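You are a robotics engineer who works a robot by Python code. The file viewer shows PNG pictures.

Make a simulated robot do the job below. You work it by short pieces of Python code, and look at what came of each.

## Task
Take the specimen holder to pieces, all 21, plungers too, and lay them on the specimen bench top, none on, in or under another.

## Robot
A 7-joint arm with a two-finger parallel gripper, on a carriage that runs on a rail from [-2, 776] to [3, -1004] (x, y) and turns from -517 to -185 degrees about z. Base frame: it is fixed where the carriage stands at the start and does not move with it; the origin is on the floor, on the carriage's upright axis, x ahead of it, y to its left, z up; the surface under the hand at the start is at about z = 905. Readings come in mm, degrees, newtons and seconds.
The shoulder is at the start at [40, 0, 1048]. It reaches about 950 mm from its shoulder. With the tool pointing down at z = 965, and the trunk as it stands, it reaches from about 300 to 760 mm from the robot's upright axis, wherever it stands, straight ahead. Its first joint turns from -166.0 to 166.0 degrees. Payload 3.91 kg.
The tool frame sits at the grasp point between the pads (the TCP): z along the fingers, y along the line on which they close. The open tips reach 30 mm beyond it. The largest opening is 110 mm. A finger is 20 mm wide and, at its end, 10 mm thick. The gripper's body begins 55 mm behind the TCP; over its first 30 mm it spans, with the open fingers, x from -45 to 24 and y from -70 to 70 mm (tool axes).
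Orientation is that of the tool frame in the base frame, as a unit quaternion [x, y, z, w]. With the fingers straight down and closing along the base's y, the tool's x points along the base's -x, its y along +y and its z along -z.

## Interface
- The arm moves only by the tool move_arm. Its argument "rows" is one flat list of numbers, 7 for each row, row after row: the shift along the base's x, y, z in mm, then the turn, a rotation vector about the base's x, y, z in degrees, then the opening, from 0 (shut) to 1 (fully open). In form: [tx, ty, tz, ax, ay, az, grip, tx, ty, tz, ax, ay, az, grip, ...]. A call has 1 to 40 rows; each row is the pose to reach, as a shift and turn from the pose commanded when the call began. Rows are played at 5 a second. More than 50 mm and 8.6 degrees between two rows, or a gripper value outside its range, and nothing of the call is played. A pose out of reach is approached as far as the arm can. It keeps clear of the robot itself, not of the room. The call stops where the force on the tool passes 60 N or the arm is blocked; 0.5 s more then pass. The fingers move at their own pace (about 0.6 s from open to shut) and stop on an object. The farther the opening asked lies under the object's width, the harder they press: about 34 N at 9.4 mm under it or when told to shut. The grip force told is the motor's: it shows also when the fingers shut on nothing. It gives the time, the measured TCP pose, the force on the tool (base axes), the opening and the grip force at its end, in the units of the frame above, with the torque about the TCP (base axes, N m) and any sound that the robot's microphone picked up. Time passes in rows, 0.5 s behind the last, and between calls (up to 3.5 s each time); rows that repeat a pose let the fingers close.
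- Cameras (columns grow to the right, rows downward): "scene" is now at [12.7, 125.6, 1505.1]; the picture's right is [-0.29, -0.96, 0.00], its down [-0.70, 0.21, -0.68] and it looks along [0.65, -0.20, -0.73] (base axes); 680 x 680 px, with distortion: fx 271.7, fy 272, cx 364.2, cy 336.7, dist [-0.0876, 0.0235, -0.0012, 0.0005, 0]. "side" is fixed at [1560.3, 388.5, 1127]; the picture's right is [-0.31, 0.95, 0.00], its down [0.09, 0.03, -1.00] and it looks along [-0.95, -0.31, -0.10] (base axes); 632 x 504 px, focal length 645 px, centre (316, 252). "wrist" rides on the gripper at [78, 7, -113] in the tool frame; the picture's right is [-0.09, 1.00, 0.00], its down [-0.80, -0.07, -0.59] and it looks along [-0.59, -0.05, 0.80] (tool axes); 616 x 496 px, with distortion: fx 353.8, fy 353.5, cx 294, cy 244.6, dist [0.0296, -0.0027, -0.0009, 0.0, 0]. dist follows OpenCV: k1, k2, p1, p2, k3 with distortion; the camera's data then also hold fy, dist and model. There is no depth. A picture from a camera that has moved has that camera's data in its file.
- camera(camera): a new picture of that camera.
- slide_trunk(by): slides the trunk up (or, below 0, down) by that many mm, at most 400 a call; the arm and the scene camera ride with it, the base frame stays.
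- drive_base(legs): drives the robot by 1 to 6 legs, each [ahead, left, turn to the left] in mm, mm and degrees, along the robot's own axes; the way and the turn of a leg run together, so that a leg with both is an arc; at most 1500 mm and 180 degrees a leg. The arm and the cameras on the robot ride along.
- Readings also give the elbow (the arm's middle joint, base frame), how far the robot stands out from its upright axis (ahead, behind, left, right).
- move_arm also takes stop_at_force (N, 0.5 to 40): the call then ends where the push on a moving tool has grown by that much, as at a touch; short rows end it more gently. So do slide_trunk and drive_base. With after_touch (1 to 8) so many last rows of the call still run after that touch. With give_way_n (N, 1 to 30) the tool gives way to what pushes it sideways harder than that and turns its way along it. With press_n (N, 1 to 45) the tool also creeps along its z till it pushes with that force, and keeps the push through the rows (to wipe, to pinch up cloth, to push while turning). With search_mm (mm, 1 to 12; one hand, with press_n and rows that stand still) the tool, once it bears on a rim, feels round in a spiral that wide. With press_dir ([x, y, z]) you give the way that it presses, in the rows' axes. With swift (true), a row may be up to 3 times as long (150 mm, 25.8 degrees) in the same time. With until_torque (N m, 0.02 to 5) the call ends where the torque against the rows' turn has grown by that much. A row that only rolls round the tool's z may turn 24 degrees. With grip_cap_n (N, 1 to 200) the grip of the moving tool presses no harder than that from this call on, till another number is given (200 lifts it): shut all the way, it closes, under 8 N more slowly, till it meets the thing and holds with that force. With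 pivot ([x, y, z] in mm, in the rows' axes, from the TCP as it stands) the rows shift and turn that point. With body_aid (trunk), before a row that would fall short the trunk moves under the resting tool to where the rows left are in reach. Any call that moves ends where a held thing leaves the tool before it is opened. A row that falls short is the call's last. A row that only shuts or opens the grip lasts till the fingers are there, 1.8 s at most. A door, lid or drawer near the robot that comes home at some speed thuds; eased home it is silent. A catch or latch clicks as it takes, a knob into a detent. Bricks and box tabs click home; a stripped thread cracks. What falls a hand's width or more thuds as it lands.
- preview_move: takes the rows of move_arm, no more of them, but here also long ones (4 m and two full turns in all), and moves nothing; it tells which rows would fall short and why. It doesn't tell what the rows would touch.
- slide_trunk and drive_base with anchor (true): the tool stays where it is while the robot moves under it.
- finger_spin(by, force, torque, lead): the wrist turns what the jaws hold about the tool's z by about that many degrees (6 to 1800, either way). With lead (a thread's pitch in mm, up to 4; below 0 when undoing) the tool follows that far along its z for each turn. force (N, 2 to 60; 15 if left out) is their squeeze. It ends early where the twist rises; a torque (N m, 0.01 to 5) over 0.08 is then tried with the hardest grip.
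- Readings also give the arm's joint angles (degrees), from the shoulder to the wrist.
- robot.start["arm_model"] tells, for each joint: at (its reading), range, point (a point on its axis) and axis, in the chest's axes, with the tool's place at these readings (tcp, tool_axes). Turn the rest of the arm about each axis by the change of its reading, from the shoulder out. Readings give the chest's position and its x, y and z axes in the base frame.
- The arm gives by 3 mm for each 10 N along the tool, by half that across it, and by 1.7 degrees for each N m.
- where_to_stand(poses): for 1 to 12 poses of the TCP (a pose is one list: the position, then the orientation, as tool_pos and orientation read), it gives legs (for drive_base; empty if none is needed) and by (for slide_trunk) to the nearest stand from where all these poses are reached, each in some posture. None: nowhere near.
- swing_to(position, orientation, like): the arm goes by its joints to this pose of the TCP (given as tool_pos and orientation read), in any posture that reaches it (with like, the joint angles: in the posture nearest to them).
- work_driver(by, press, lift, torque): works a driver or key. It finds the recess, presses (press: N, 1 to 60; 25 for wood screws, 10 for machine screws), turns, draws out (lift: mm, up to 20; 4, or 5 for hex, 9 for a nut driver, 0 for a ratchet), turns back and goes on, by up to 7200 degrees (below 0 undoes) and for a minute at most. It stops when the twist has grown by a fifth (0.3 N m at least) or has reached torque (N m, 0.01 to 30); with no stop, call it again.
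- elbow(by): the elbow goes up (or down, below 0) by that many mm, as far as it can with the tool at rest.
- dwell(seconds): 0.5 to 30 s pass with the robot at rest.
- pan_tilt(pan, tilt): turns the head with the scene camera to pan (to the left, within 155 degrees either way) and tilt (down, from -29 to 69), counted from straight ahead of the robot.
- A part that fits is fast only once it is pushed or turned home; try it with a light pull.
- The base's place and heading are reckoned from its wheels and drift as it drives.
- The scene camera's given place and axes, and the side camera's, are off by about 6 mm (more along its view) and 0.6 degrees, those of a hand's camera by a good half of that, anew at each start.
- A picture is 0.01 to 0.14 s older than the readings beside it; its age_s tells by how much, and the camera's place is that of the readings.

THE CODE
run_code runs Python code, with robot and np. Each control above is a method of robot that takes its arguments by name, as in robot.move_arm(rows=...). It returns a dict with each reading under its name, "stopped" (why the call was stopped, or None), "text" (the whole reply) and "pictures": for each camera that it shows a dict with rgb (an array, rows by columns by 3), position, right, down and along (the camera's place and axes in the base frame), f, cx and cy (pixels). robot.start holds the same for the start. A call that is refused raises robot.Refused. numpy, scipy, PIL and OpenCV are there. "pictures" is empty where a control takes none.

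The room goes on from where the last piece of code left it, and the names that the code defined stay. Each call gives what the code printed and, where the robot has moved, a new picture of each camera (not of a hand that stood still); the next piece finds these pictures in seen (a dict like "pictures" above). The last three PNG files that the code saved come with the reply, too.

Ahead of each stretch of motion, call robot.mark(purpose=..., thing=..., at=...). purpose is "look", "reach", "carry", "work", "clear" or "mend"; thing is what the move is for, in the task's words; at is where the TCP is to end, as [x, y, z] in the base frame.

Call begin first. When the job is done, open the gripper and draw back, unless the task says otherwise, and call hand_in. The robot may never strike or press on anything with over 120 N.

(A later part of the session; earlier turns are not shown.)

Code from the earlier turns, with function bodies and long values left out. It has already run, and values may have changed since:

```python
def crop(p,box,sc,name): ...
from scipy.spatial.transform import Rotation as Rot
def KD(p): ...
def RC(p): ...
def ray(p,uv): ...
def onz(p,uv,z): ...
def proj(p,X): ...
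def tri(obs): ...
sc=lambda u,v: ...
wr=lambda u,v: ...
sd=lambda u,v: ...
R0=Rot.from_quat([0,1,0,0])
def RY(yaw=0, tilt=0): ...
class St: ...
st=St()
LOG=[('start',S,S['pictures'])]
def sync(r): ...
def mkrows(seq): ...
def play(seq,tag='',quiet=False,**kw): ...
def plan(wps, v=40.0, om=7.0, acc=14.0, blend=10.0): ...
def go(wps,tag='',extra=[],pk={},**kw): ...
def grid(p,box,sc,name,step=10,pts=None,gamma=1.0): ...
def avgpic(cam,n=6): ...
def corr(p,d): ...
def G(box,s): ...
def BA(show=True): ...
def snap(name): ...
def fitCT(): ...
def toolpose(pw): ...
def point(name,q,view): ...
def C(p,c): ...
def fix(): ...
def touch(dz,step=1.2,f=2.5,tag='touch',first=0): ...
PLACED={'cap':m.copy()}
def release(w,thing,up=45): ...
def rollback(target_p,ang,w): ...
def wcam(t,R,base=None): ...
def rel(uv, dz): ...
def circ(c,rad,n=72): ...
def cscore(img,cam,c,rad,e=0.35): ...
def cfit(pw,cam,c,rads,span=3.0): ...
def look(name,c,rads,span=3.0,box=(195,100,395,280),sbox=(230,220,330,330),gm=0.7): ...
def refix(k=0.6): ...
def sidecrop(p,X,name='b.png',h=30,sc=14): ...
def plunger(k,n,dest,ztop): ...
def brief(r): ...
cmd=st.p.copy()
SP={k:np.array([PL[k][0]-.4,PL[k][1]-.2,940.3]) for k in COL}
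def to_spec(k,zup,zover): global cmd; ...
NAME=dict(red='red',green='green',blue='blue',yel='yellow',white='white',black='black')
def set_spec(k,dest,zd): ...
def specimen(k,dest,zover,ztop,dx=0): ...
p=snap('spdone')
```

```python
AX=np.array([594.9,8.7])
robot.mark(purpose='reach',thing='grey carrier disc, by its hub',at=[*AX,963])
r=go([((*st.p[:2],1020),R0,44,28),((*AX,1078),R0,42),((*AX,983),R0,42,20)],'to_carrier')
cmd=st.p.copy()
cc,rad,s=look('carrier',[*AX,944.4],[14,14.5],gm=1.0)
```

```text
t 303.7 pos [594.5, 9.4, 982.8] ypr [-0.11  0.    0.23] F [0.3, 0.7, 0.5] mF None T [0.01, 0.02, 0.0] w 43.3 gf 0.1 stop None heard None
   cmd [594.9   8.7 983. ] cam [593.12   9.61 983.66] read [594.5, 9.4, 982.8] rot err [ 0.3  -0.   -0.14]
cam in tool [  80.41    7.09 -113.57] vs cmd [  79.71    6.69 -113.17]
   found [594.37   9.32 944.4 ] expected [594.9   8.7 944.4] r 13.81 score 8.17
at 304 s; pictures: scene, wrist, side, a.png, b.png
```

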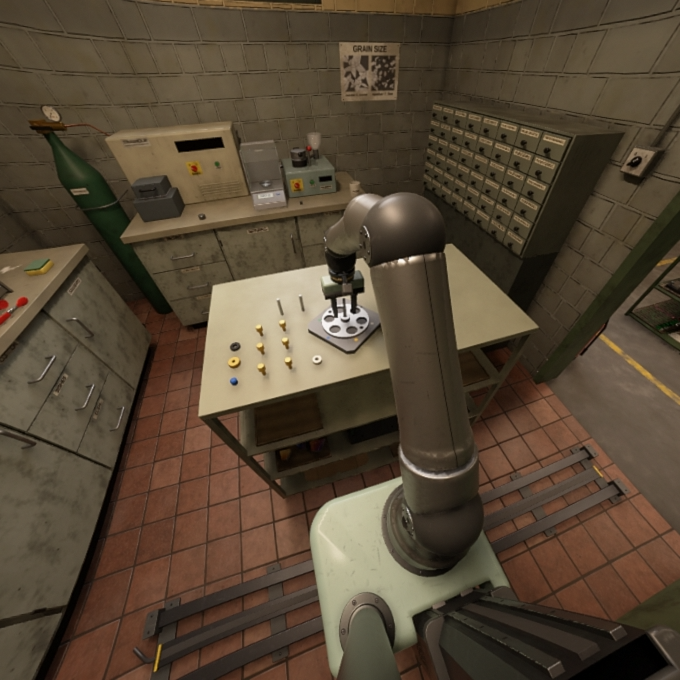

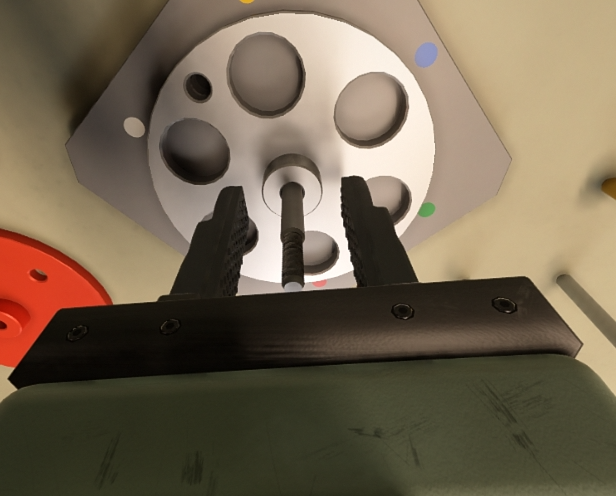

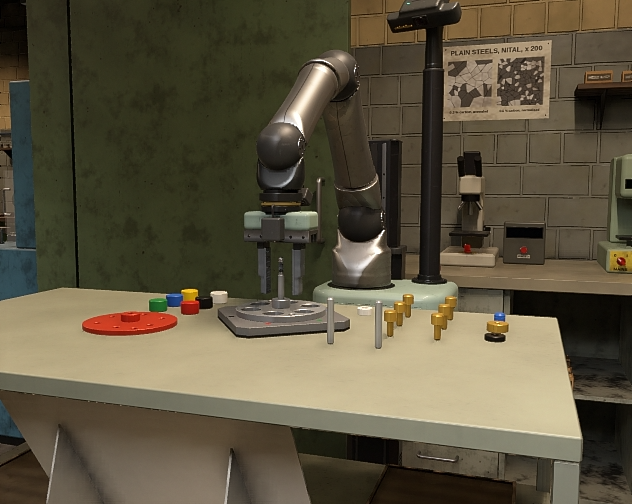

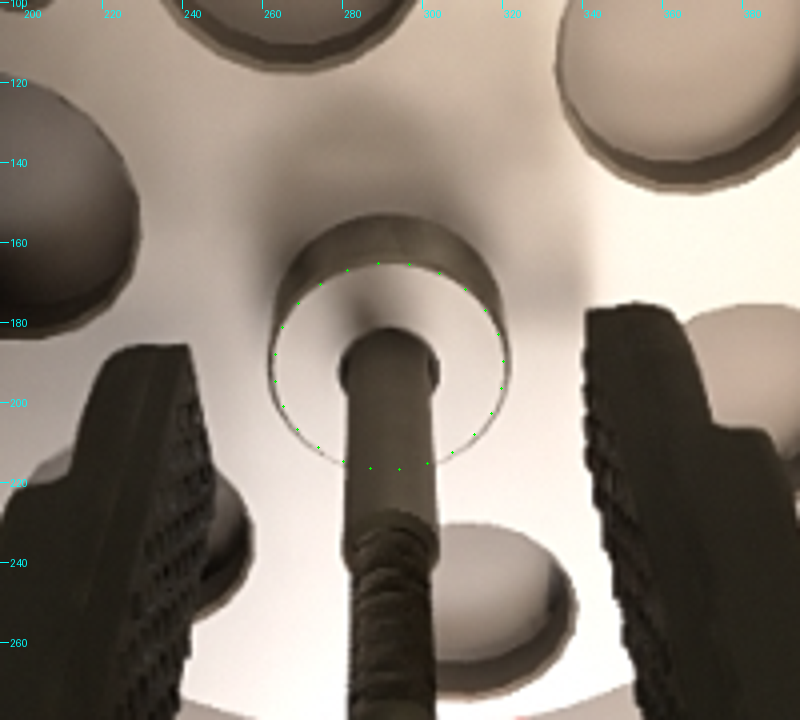

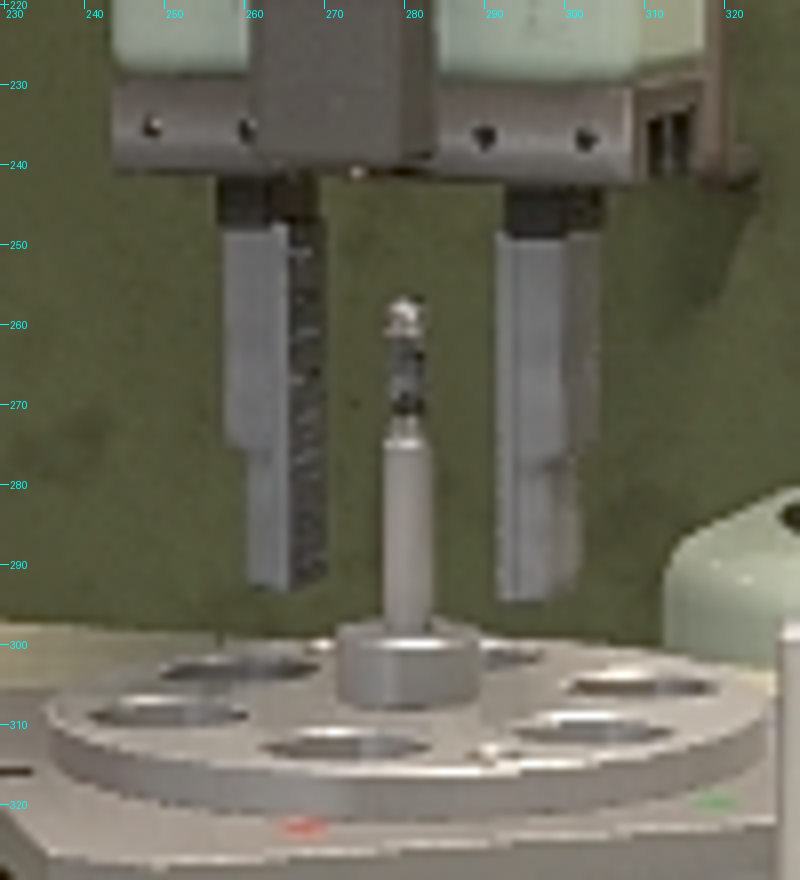

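```python
st.p=cmd+0.7*(st.p-cmd)
st.R=Rot.from_rotvec(np.radians([.2,0,0]))*R0
r=go([((cc[0],cc[1]-.2,963.3),R0,39)],'carrier_grip',pk=dict(v=7),extra=[0,0],grip_cap_n=200)
assert not r['stopped'] and 26<r['width']<31
mg=refix(0.5)
robot.mark(purpose='carry',thing='grey carrier disc to the bench top',at=[540,-362,948])
r=play([(st.p+[0,0,d],st.R,0) for d in (1.5,4,8,13,18,23,28,33,38)],'carrier_lift',stop_at_force=14)
fix()
p=snap('carrier2')
grid(p['side'],(225,230,335,335),9,'b.png',10,gamma=0.6)
```

```text
t 305.4 pos [595.7, 8.4, 962.1] ypr [-0.12 -0.46  0.12] F [0.7, 0.2, 0.1] mF [0.51, 0.55, 0.53] T [0.07, 0.02, 0.06] w 29.5 gf 33.9 stop None heard None
   cmd [594.37   9.12 963.3 ] cam [594.65   7.82 964.1 ] read [595.7, 8.4, 962.1] rot err [ 0.2  -0.52 -0.07]
t 307.6 pos [595.5, 8.4, 1000.3] ypr [-0.23 -0.46  0.12] F [0.4, 0.1, -9.0] mF None T [-0.01, 0.0, -0.02] w 29.5 gf 34.2 stop None heard None
   cmd [ 594.77    8.62 1001.2 ] cam [ 594.13    9.23 1002.94] read [595.5, 8.4, 1000.3] rot err [ 0.04 -0.47 -0.13]
cam in tool [  80.41    7.81 -115.33] vs cmd [  80.57    7.68 -113.8 ]
at 308 s; pictures: scene, wrist, side, b.png
```

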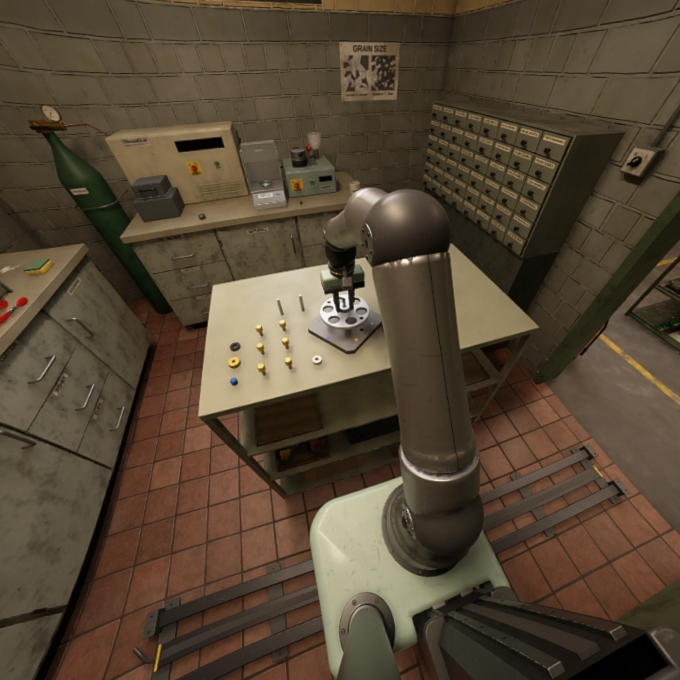

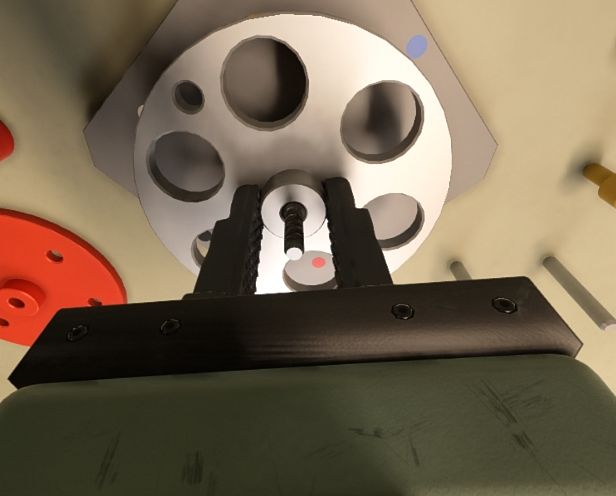

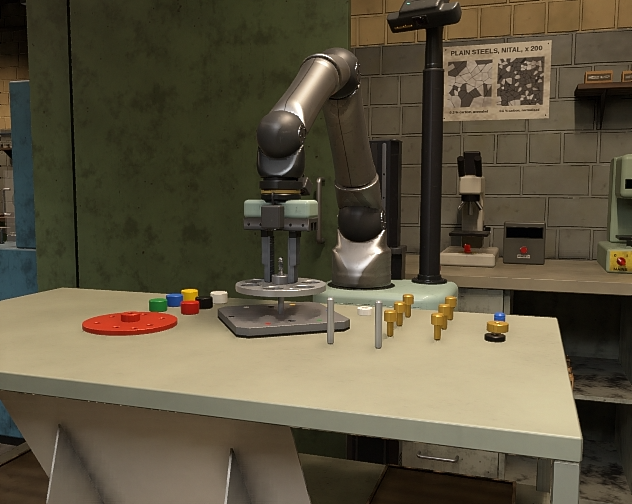

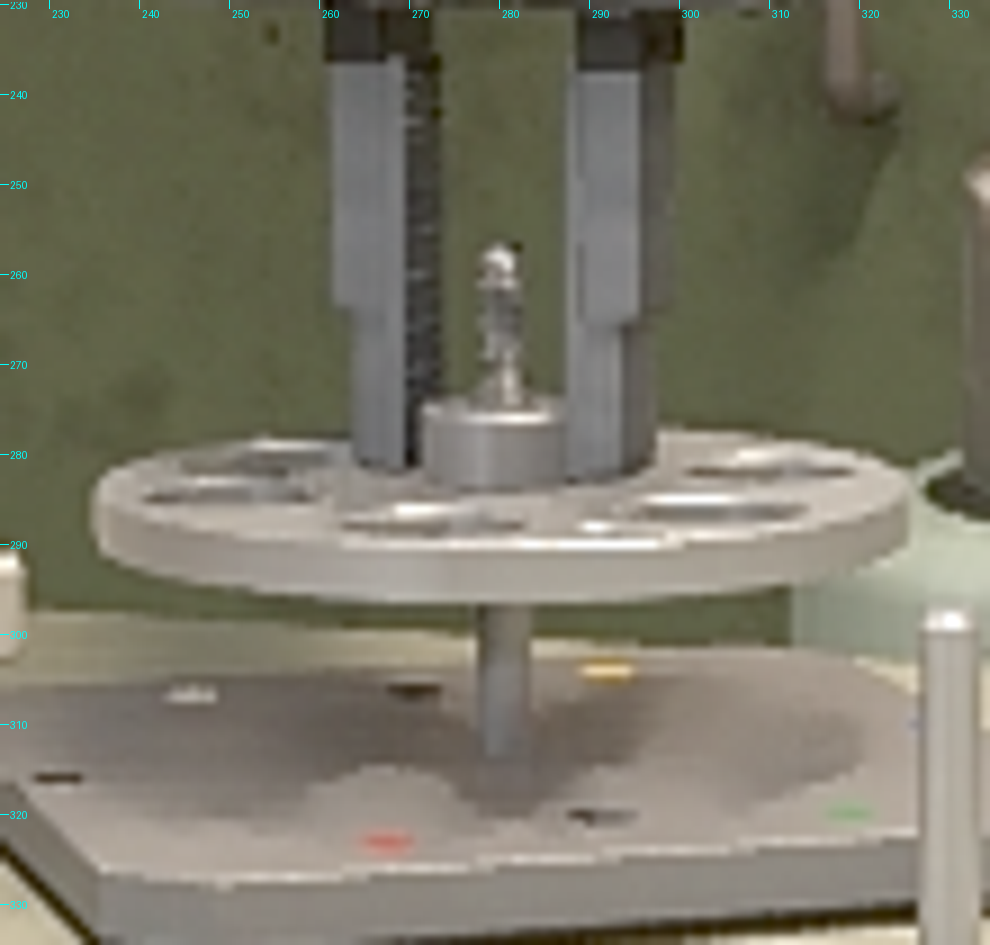

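```python
refix(0.5)
r=go([(st.p+[0,0,56],R0,0,9),((*st.p[:2],1094),R0,0,18),((540,-362,1055),R0,0,30),((540,-362,952),R0,0,20)],'carrier_carry',pk=dict(acc=8))
assert not r['stopped']
refix()
r=touch(12,step=1.0,f=6.0); m=refix(0.5)
p=snap('carrier3')
grid(p['side'],(215,245,355,345),8,'b.png',10,gamma=0.6)
grid(p['scene'],(300,280,390,360),11,'a.png',10,gamma=0.7)
sidecrop(p,[540,-362,925],'c.png',h=55,sc=8)
```

```text
cmd [ 594.77    8.62 1001.2 ] cam [ 594.13    9.23 1002.94] read [595.5, 8.4, 1000.3] rot err [ 0.04 -0.47 -0.13]
t 313.9 pos [540.8, -361.0, 950.9] ypr [-0.23 -0.23 -0.34] F [0.4, -0.4, -8.5] mF None T [-0.02, 0.03, -0.02] w 29.5 gf 33.9 stop None heard None
   cmd [ 540. -362.  952.] cam [ 540.11 -362.01  951.34] read [540.8, -361.0, 950.9] rot err [-0.24 -0.3  -0.12]
t 316.1 pos [540.3, -362.5, 946.3] ypr [-0.11 -0.34 -0.23] F [0.2, 0.4, -6.7] mF None T [0.09, -0.02, 0.04] w 29.5 gf 33.9 stop stopped in row 9: the force on the tool changed by as much as was aske heard None
   cmd [ 540.3 -362.5  946.3] cam [ 540.24 -362.95  947.03] read [540.3, -362.5, 946.3] rot err [0.21 0.03 0.02]
cam in tool [  79.03    6.09 -113.5 ] vs cmd [  79.02    6.2  -113.32]
at 316 s; pictures: scene, wrist, side, b.png, a.png, c.png
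```

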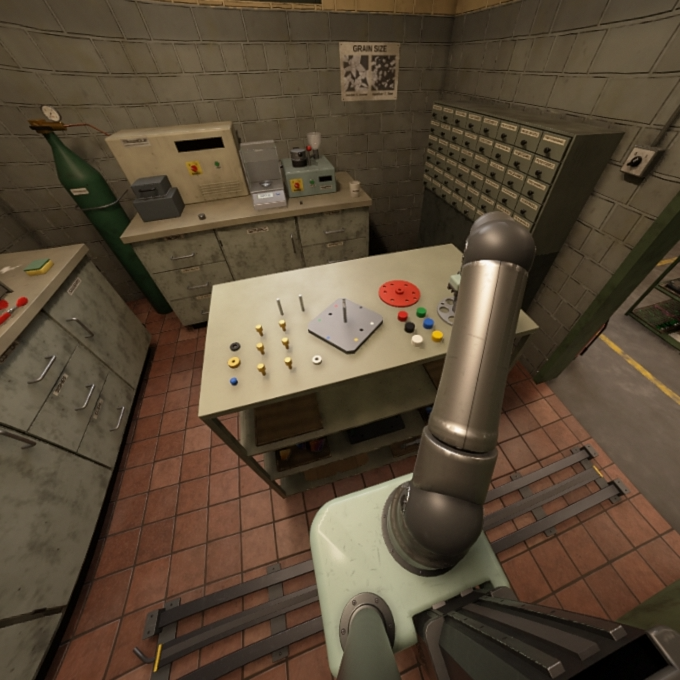

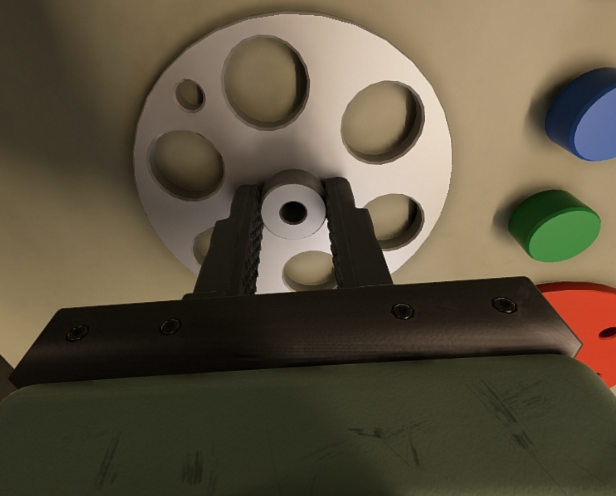

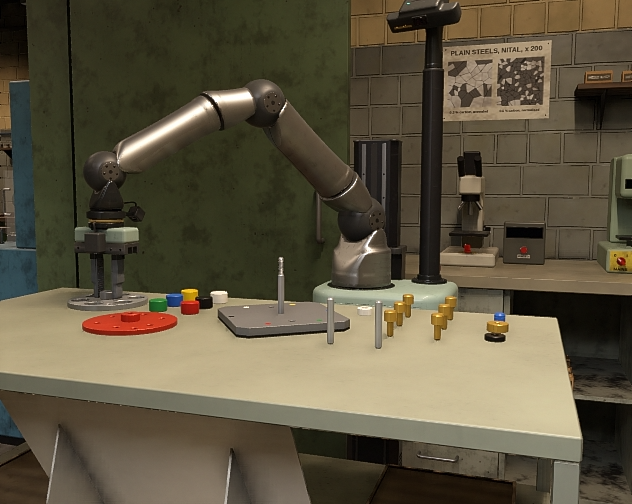

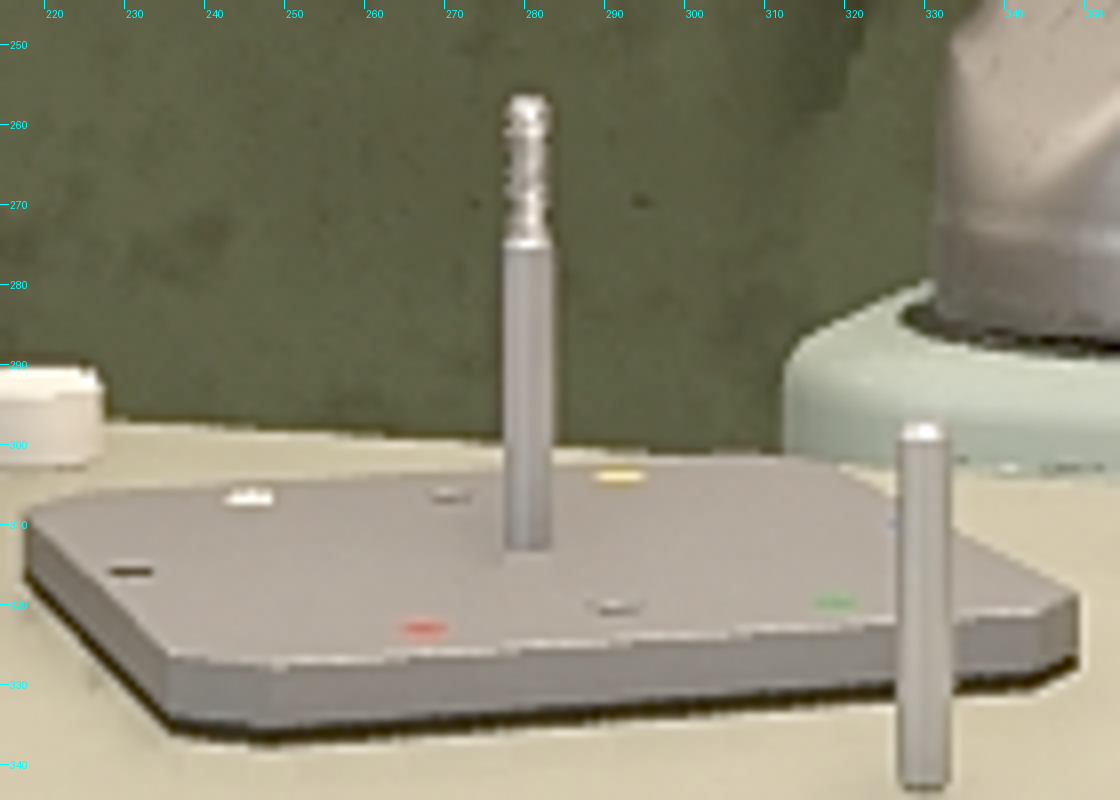

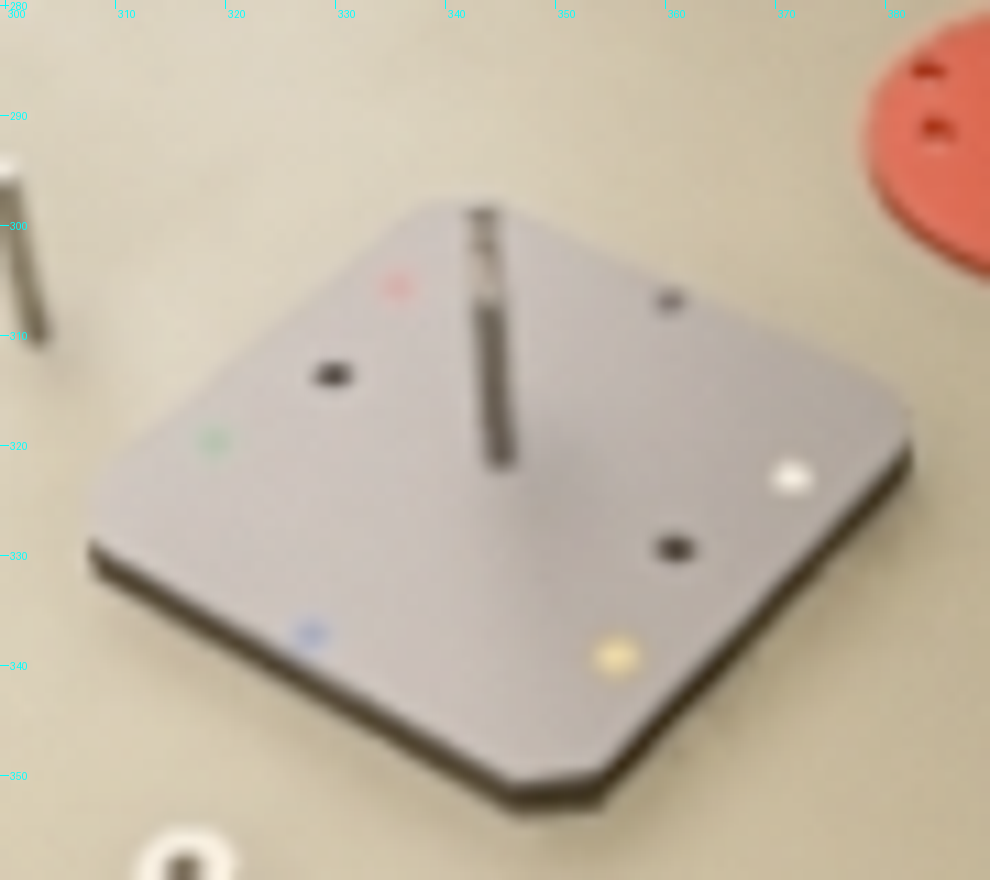

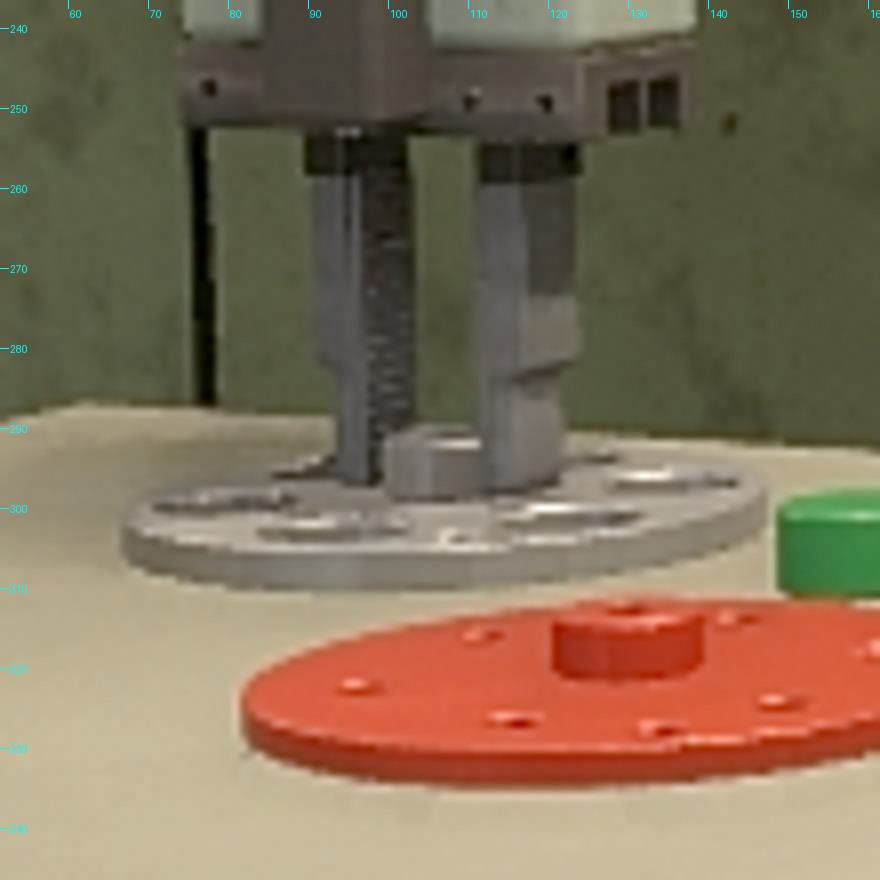

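```python
PLACED['carrier']=m.copy()
r=release(46,'grey carrier disc'); brief(r)
robot.mark(purpose='look',thing="foot of the stud on the specimen holder's base",at=[*AX,985])
r=go([((*st.p[:2],1025),R0,46,28),((*AX,1080),R0,46),((*AX,985),R0,46,20)],'to_stud')
cmd=st.p.copy(); m=fix()
p=snap('stud')
a=avgpic('wrist',8)
grid(a,(262,130,322,190),16,'a.png',10,gamma=0.8)
cam=wcam(m,toolpose(p['wrist'])[1]); u,v=proj(cam,[547.5,-28,920.3])[0].astype(int)
grid(a,(u-30,v-30,u+30,v+30),16,'b.png',10,gamma=0.8)
```

```text
t 316.7 pos [542.4, -361.0, 947.5] ypr [ 0.   -0.46 -0.11] F [-0.4, 1.2, 0.3] mF [-0.38, -0.06, -2.78] T [-0.01, 0.02, 0.0] w 46.2 gf 0.0 stop None heard None
t 321.0 pos [593.9, 8.6, 986.9] ypr [-0.11  0.23 -0.  ] F [-0.4, -0.3, 0.5] mF None T [0.0, 0.0, -0.02] w 46.2 gf 0.0 stop None heard None
   cmd [594.9   8.7 985. ] cam [594.04   9.31 987.29] read [593.9, 8.6, 986.9] rot err [ 0.12  0.14 -0.19]
cam in tool [  79.07    7.54 -112.98] vs cmd [  79.6    7.6 -115.2]
at 321 s; pictures: scene, wrist, side, a.png, b.png
```

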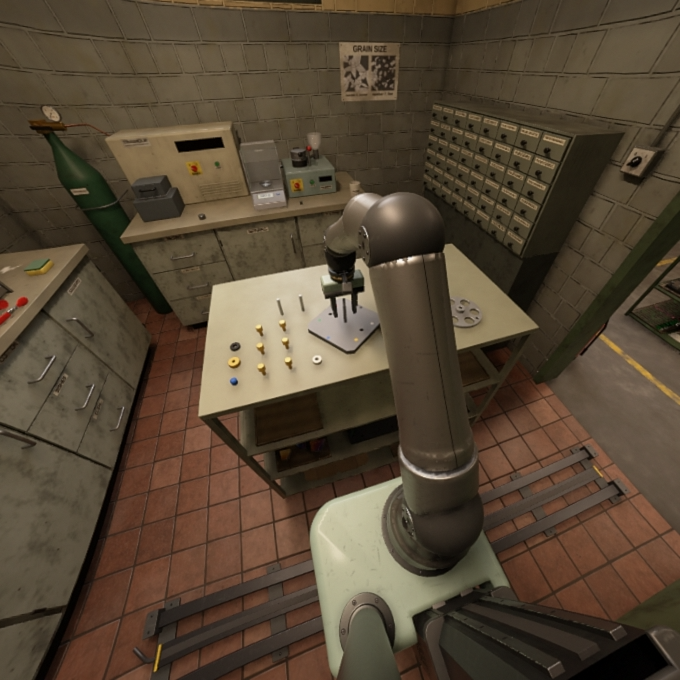

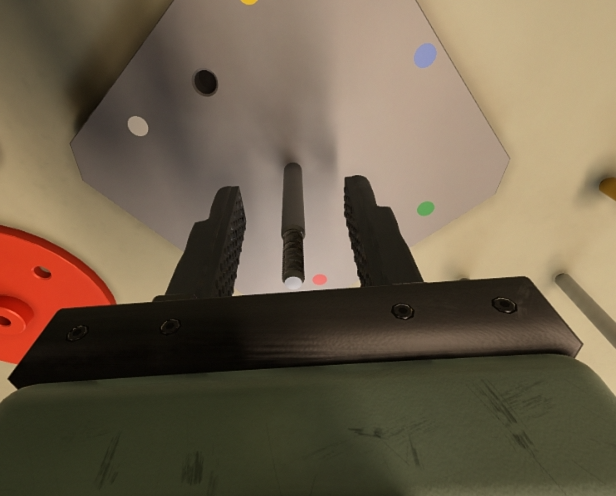

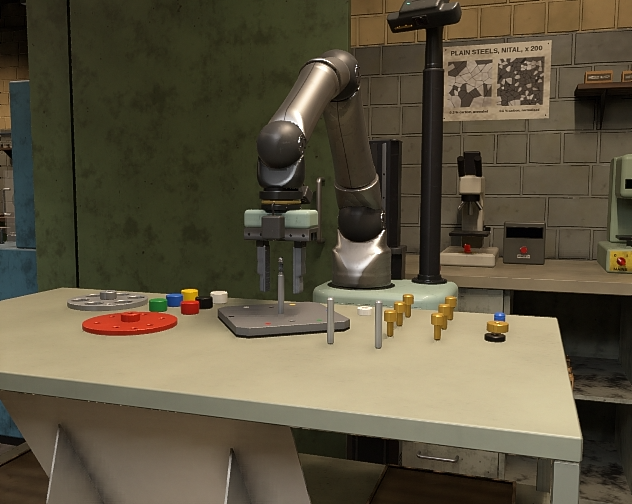

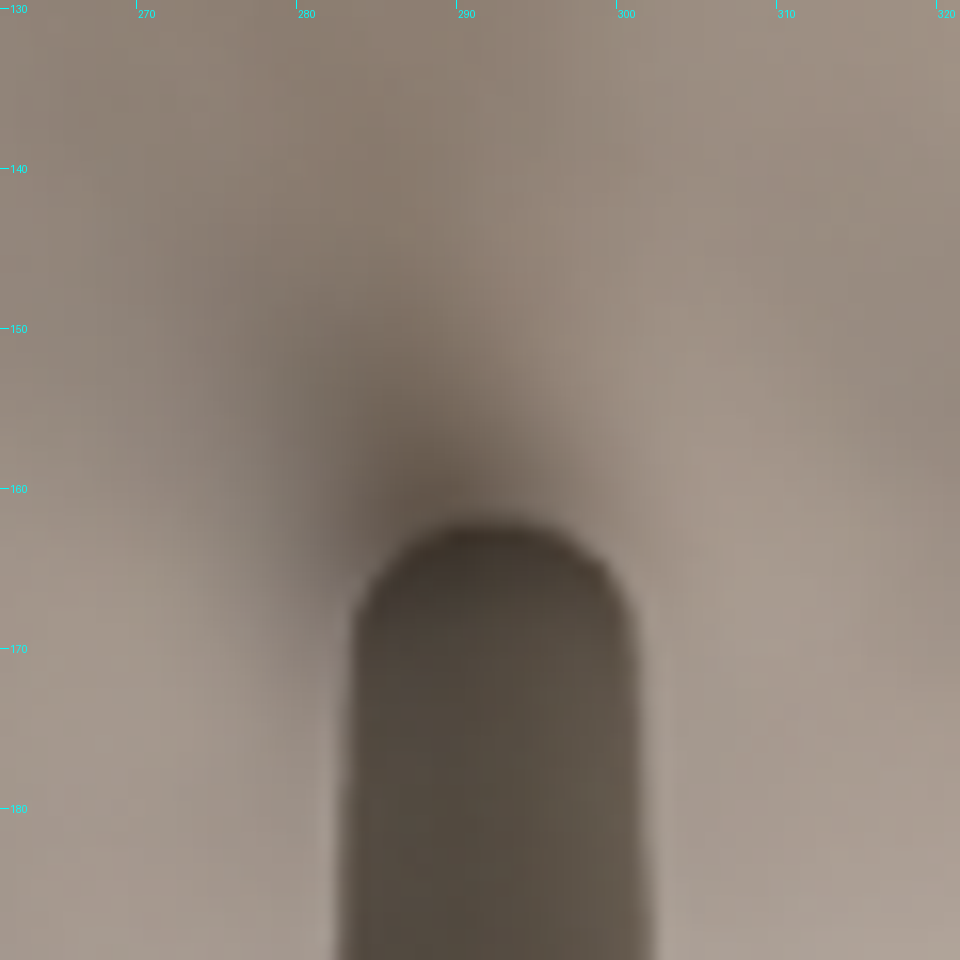

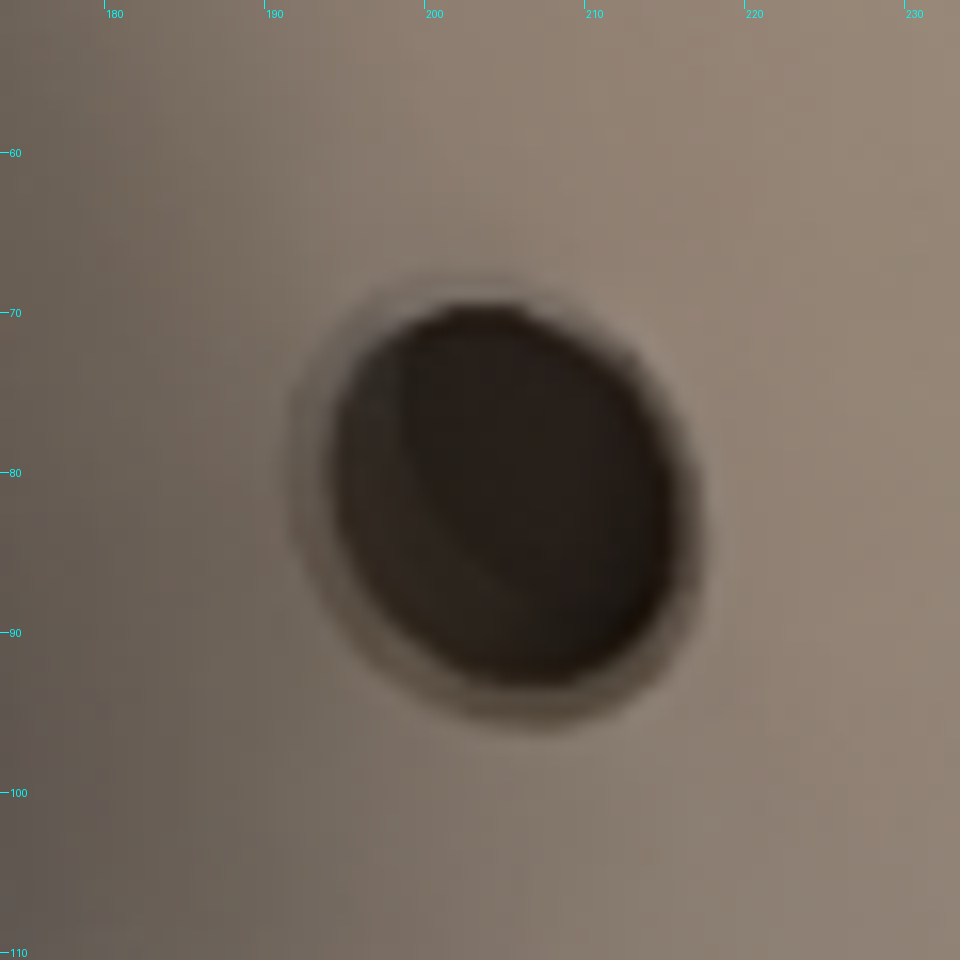

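```python
st.p=m
robot.mark(purpose='clear',thing='specimen holder pieces on the bench top',at=[450,0,1270])
r=go([((*m[:2],1090),R0,80,28),((450,0,1270),R0,110)],'retreat')
p=snap('end')
grid(p['scene'],(195,240,545,420),3.4,'a.png',0)
grid(p['side'],(50,240,530,365),2.6,'b.png',0)
grid(p['wrist'],(0,20,616,310),2,'c.png',0)
rad={'cap':9,'nut':16.5,'washer':15,'plate':74,'carrier':74,'spacer':13}
rr=lambda k:rad.get(k,9.5 if k.startswith('pl_') else 5 if k.startswith('pin') else 16)
ks=list(PLACED); print(len(ks))
print(sorted((round(float(np.linalg.norm(PLACED[a][:2]-PLACED[b][:2])-rr(a)-rr(b)),1),a,b) for i,a in enumerate(ks) for b in ks[i+1:])[:6])
print([(t,r.get('heard')) for t,r,_ in LOG if r.get('heard')])
```

```text
t 323.9 pos [449.7, 0.7, 1268.1] ypr [-0.23  0.12  0.34] F [-0.5, -0.3, 0.9] mF None T [0.0, 0.01, -0.03] w 110.0 gf 0.0 stop None heard None
cam in tool [  79.16    7.57 -114.8 ] vs cmd [  79.2    7.9 -113.1]
20
[(20.9, 'sp_blue', 'sp_yel'), (22.7, 'sp_black', 'sp_red'), (23.0, 'sp_white', 'sp_black'), (23.8, 'sp_green', 'sp_blue'), (30.1, 'sp_blue', 'sp_black'), (31.7, 'sp_yel', 'sp_white')]
[('cap_pull', 'pop'), ('pl_lift', 'pop'), ('pl_carry', 'pop'), ('pl_carry', 'pop'), ('pl_carry', 'pop'), ('pl_grip', 'pop'), ('pl_carry', 'pop')]
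at 324 s; pictures: scene, wrist, side, a.png, b.png, c.png
```

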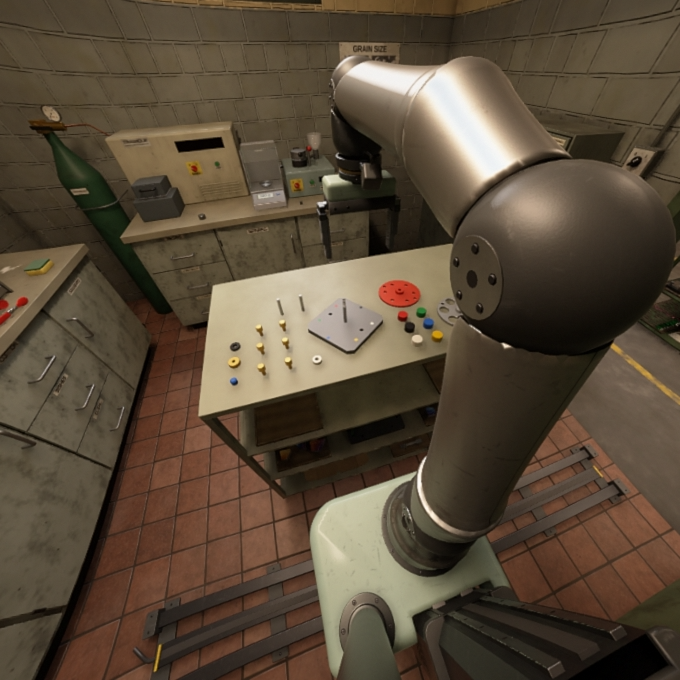

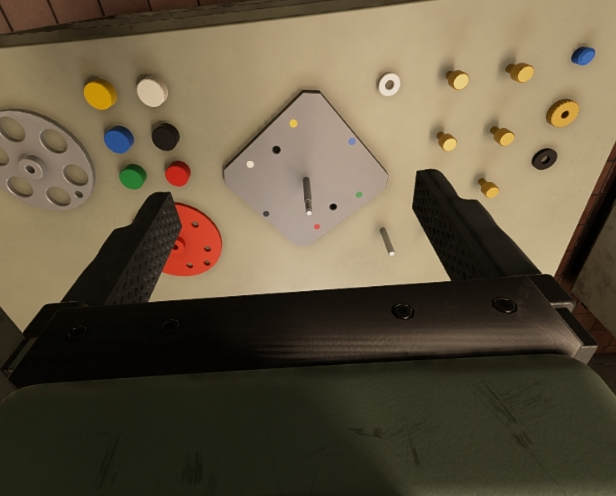

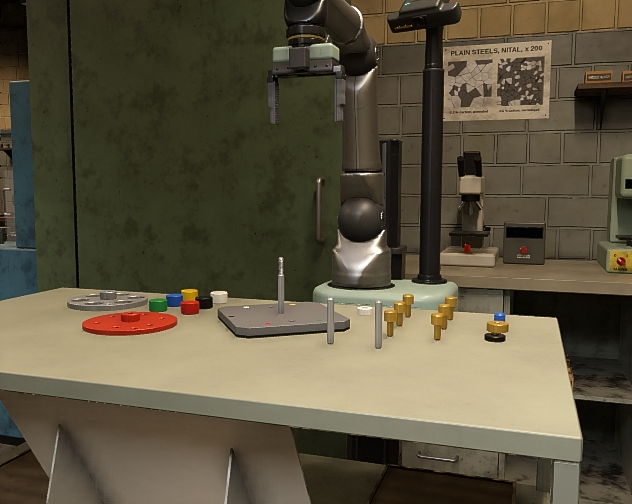

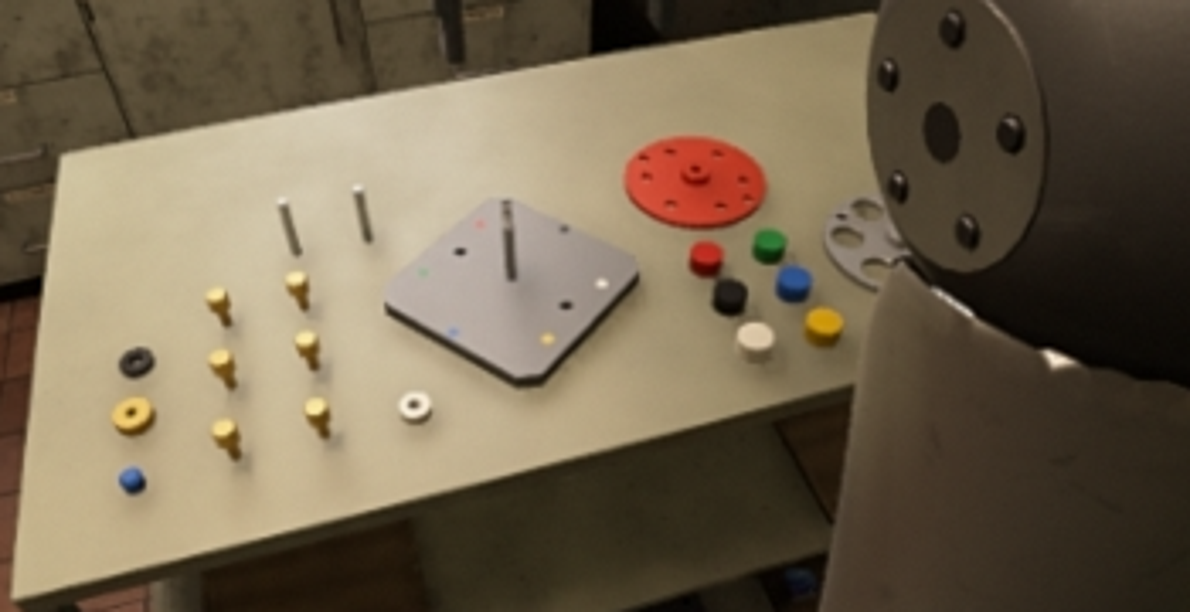

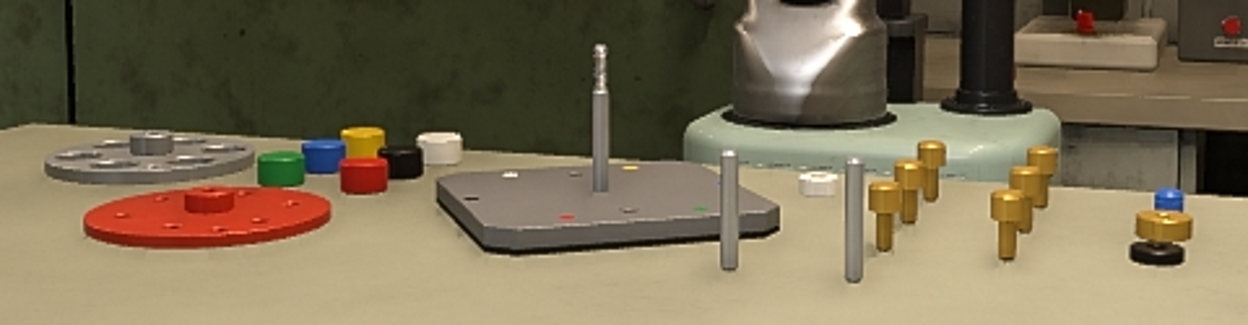

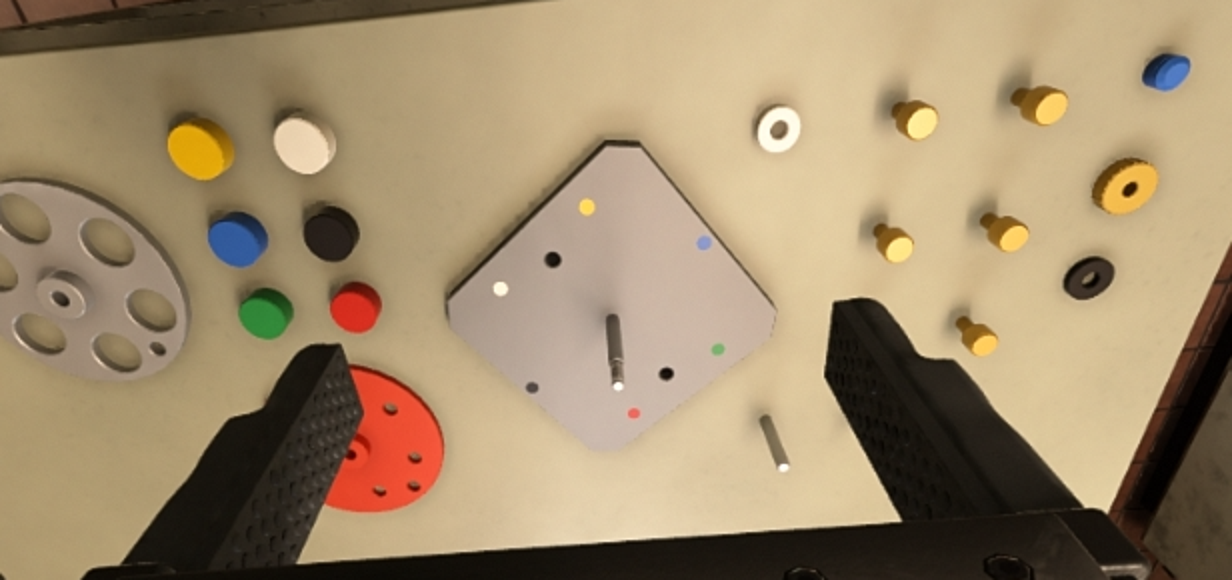

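Request:
hand_in()

```text
Handed in.
```

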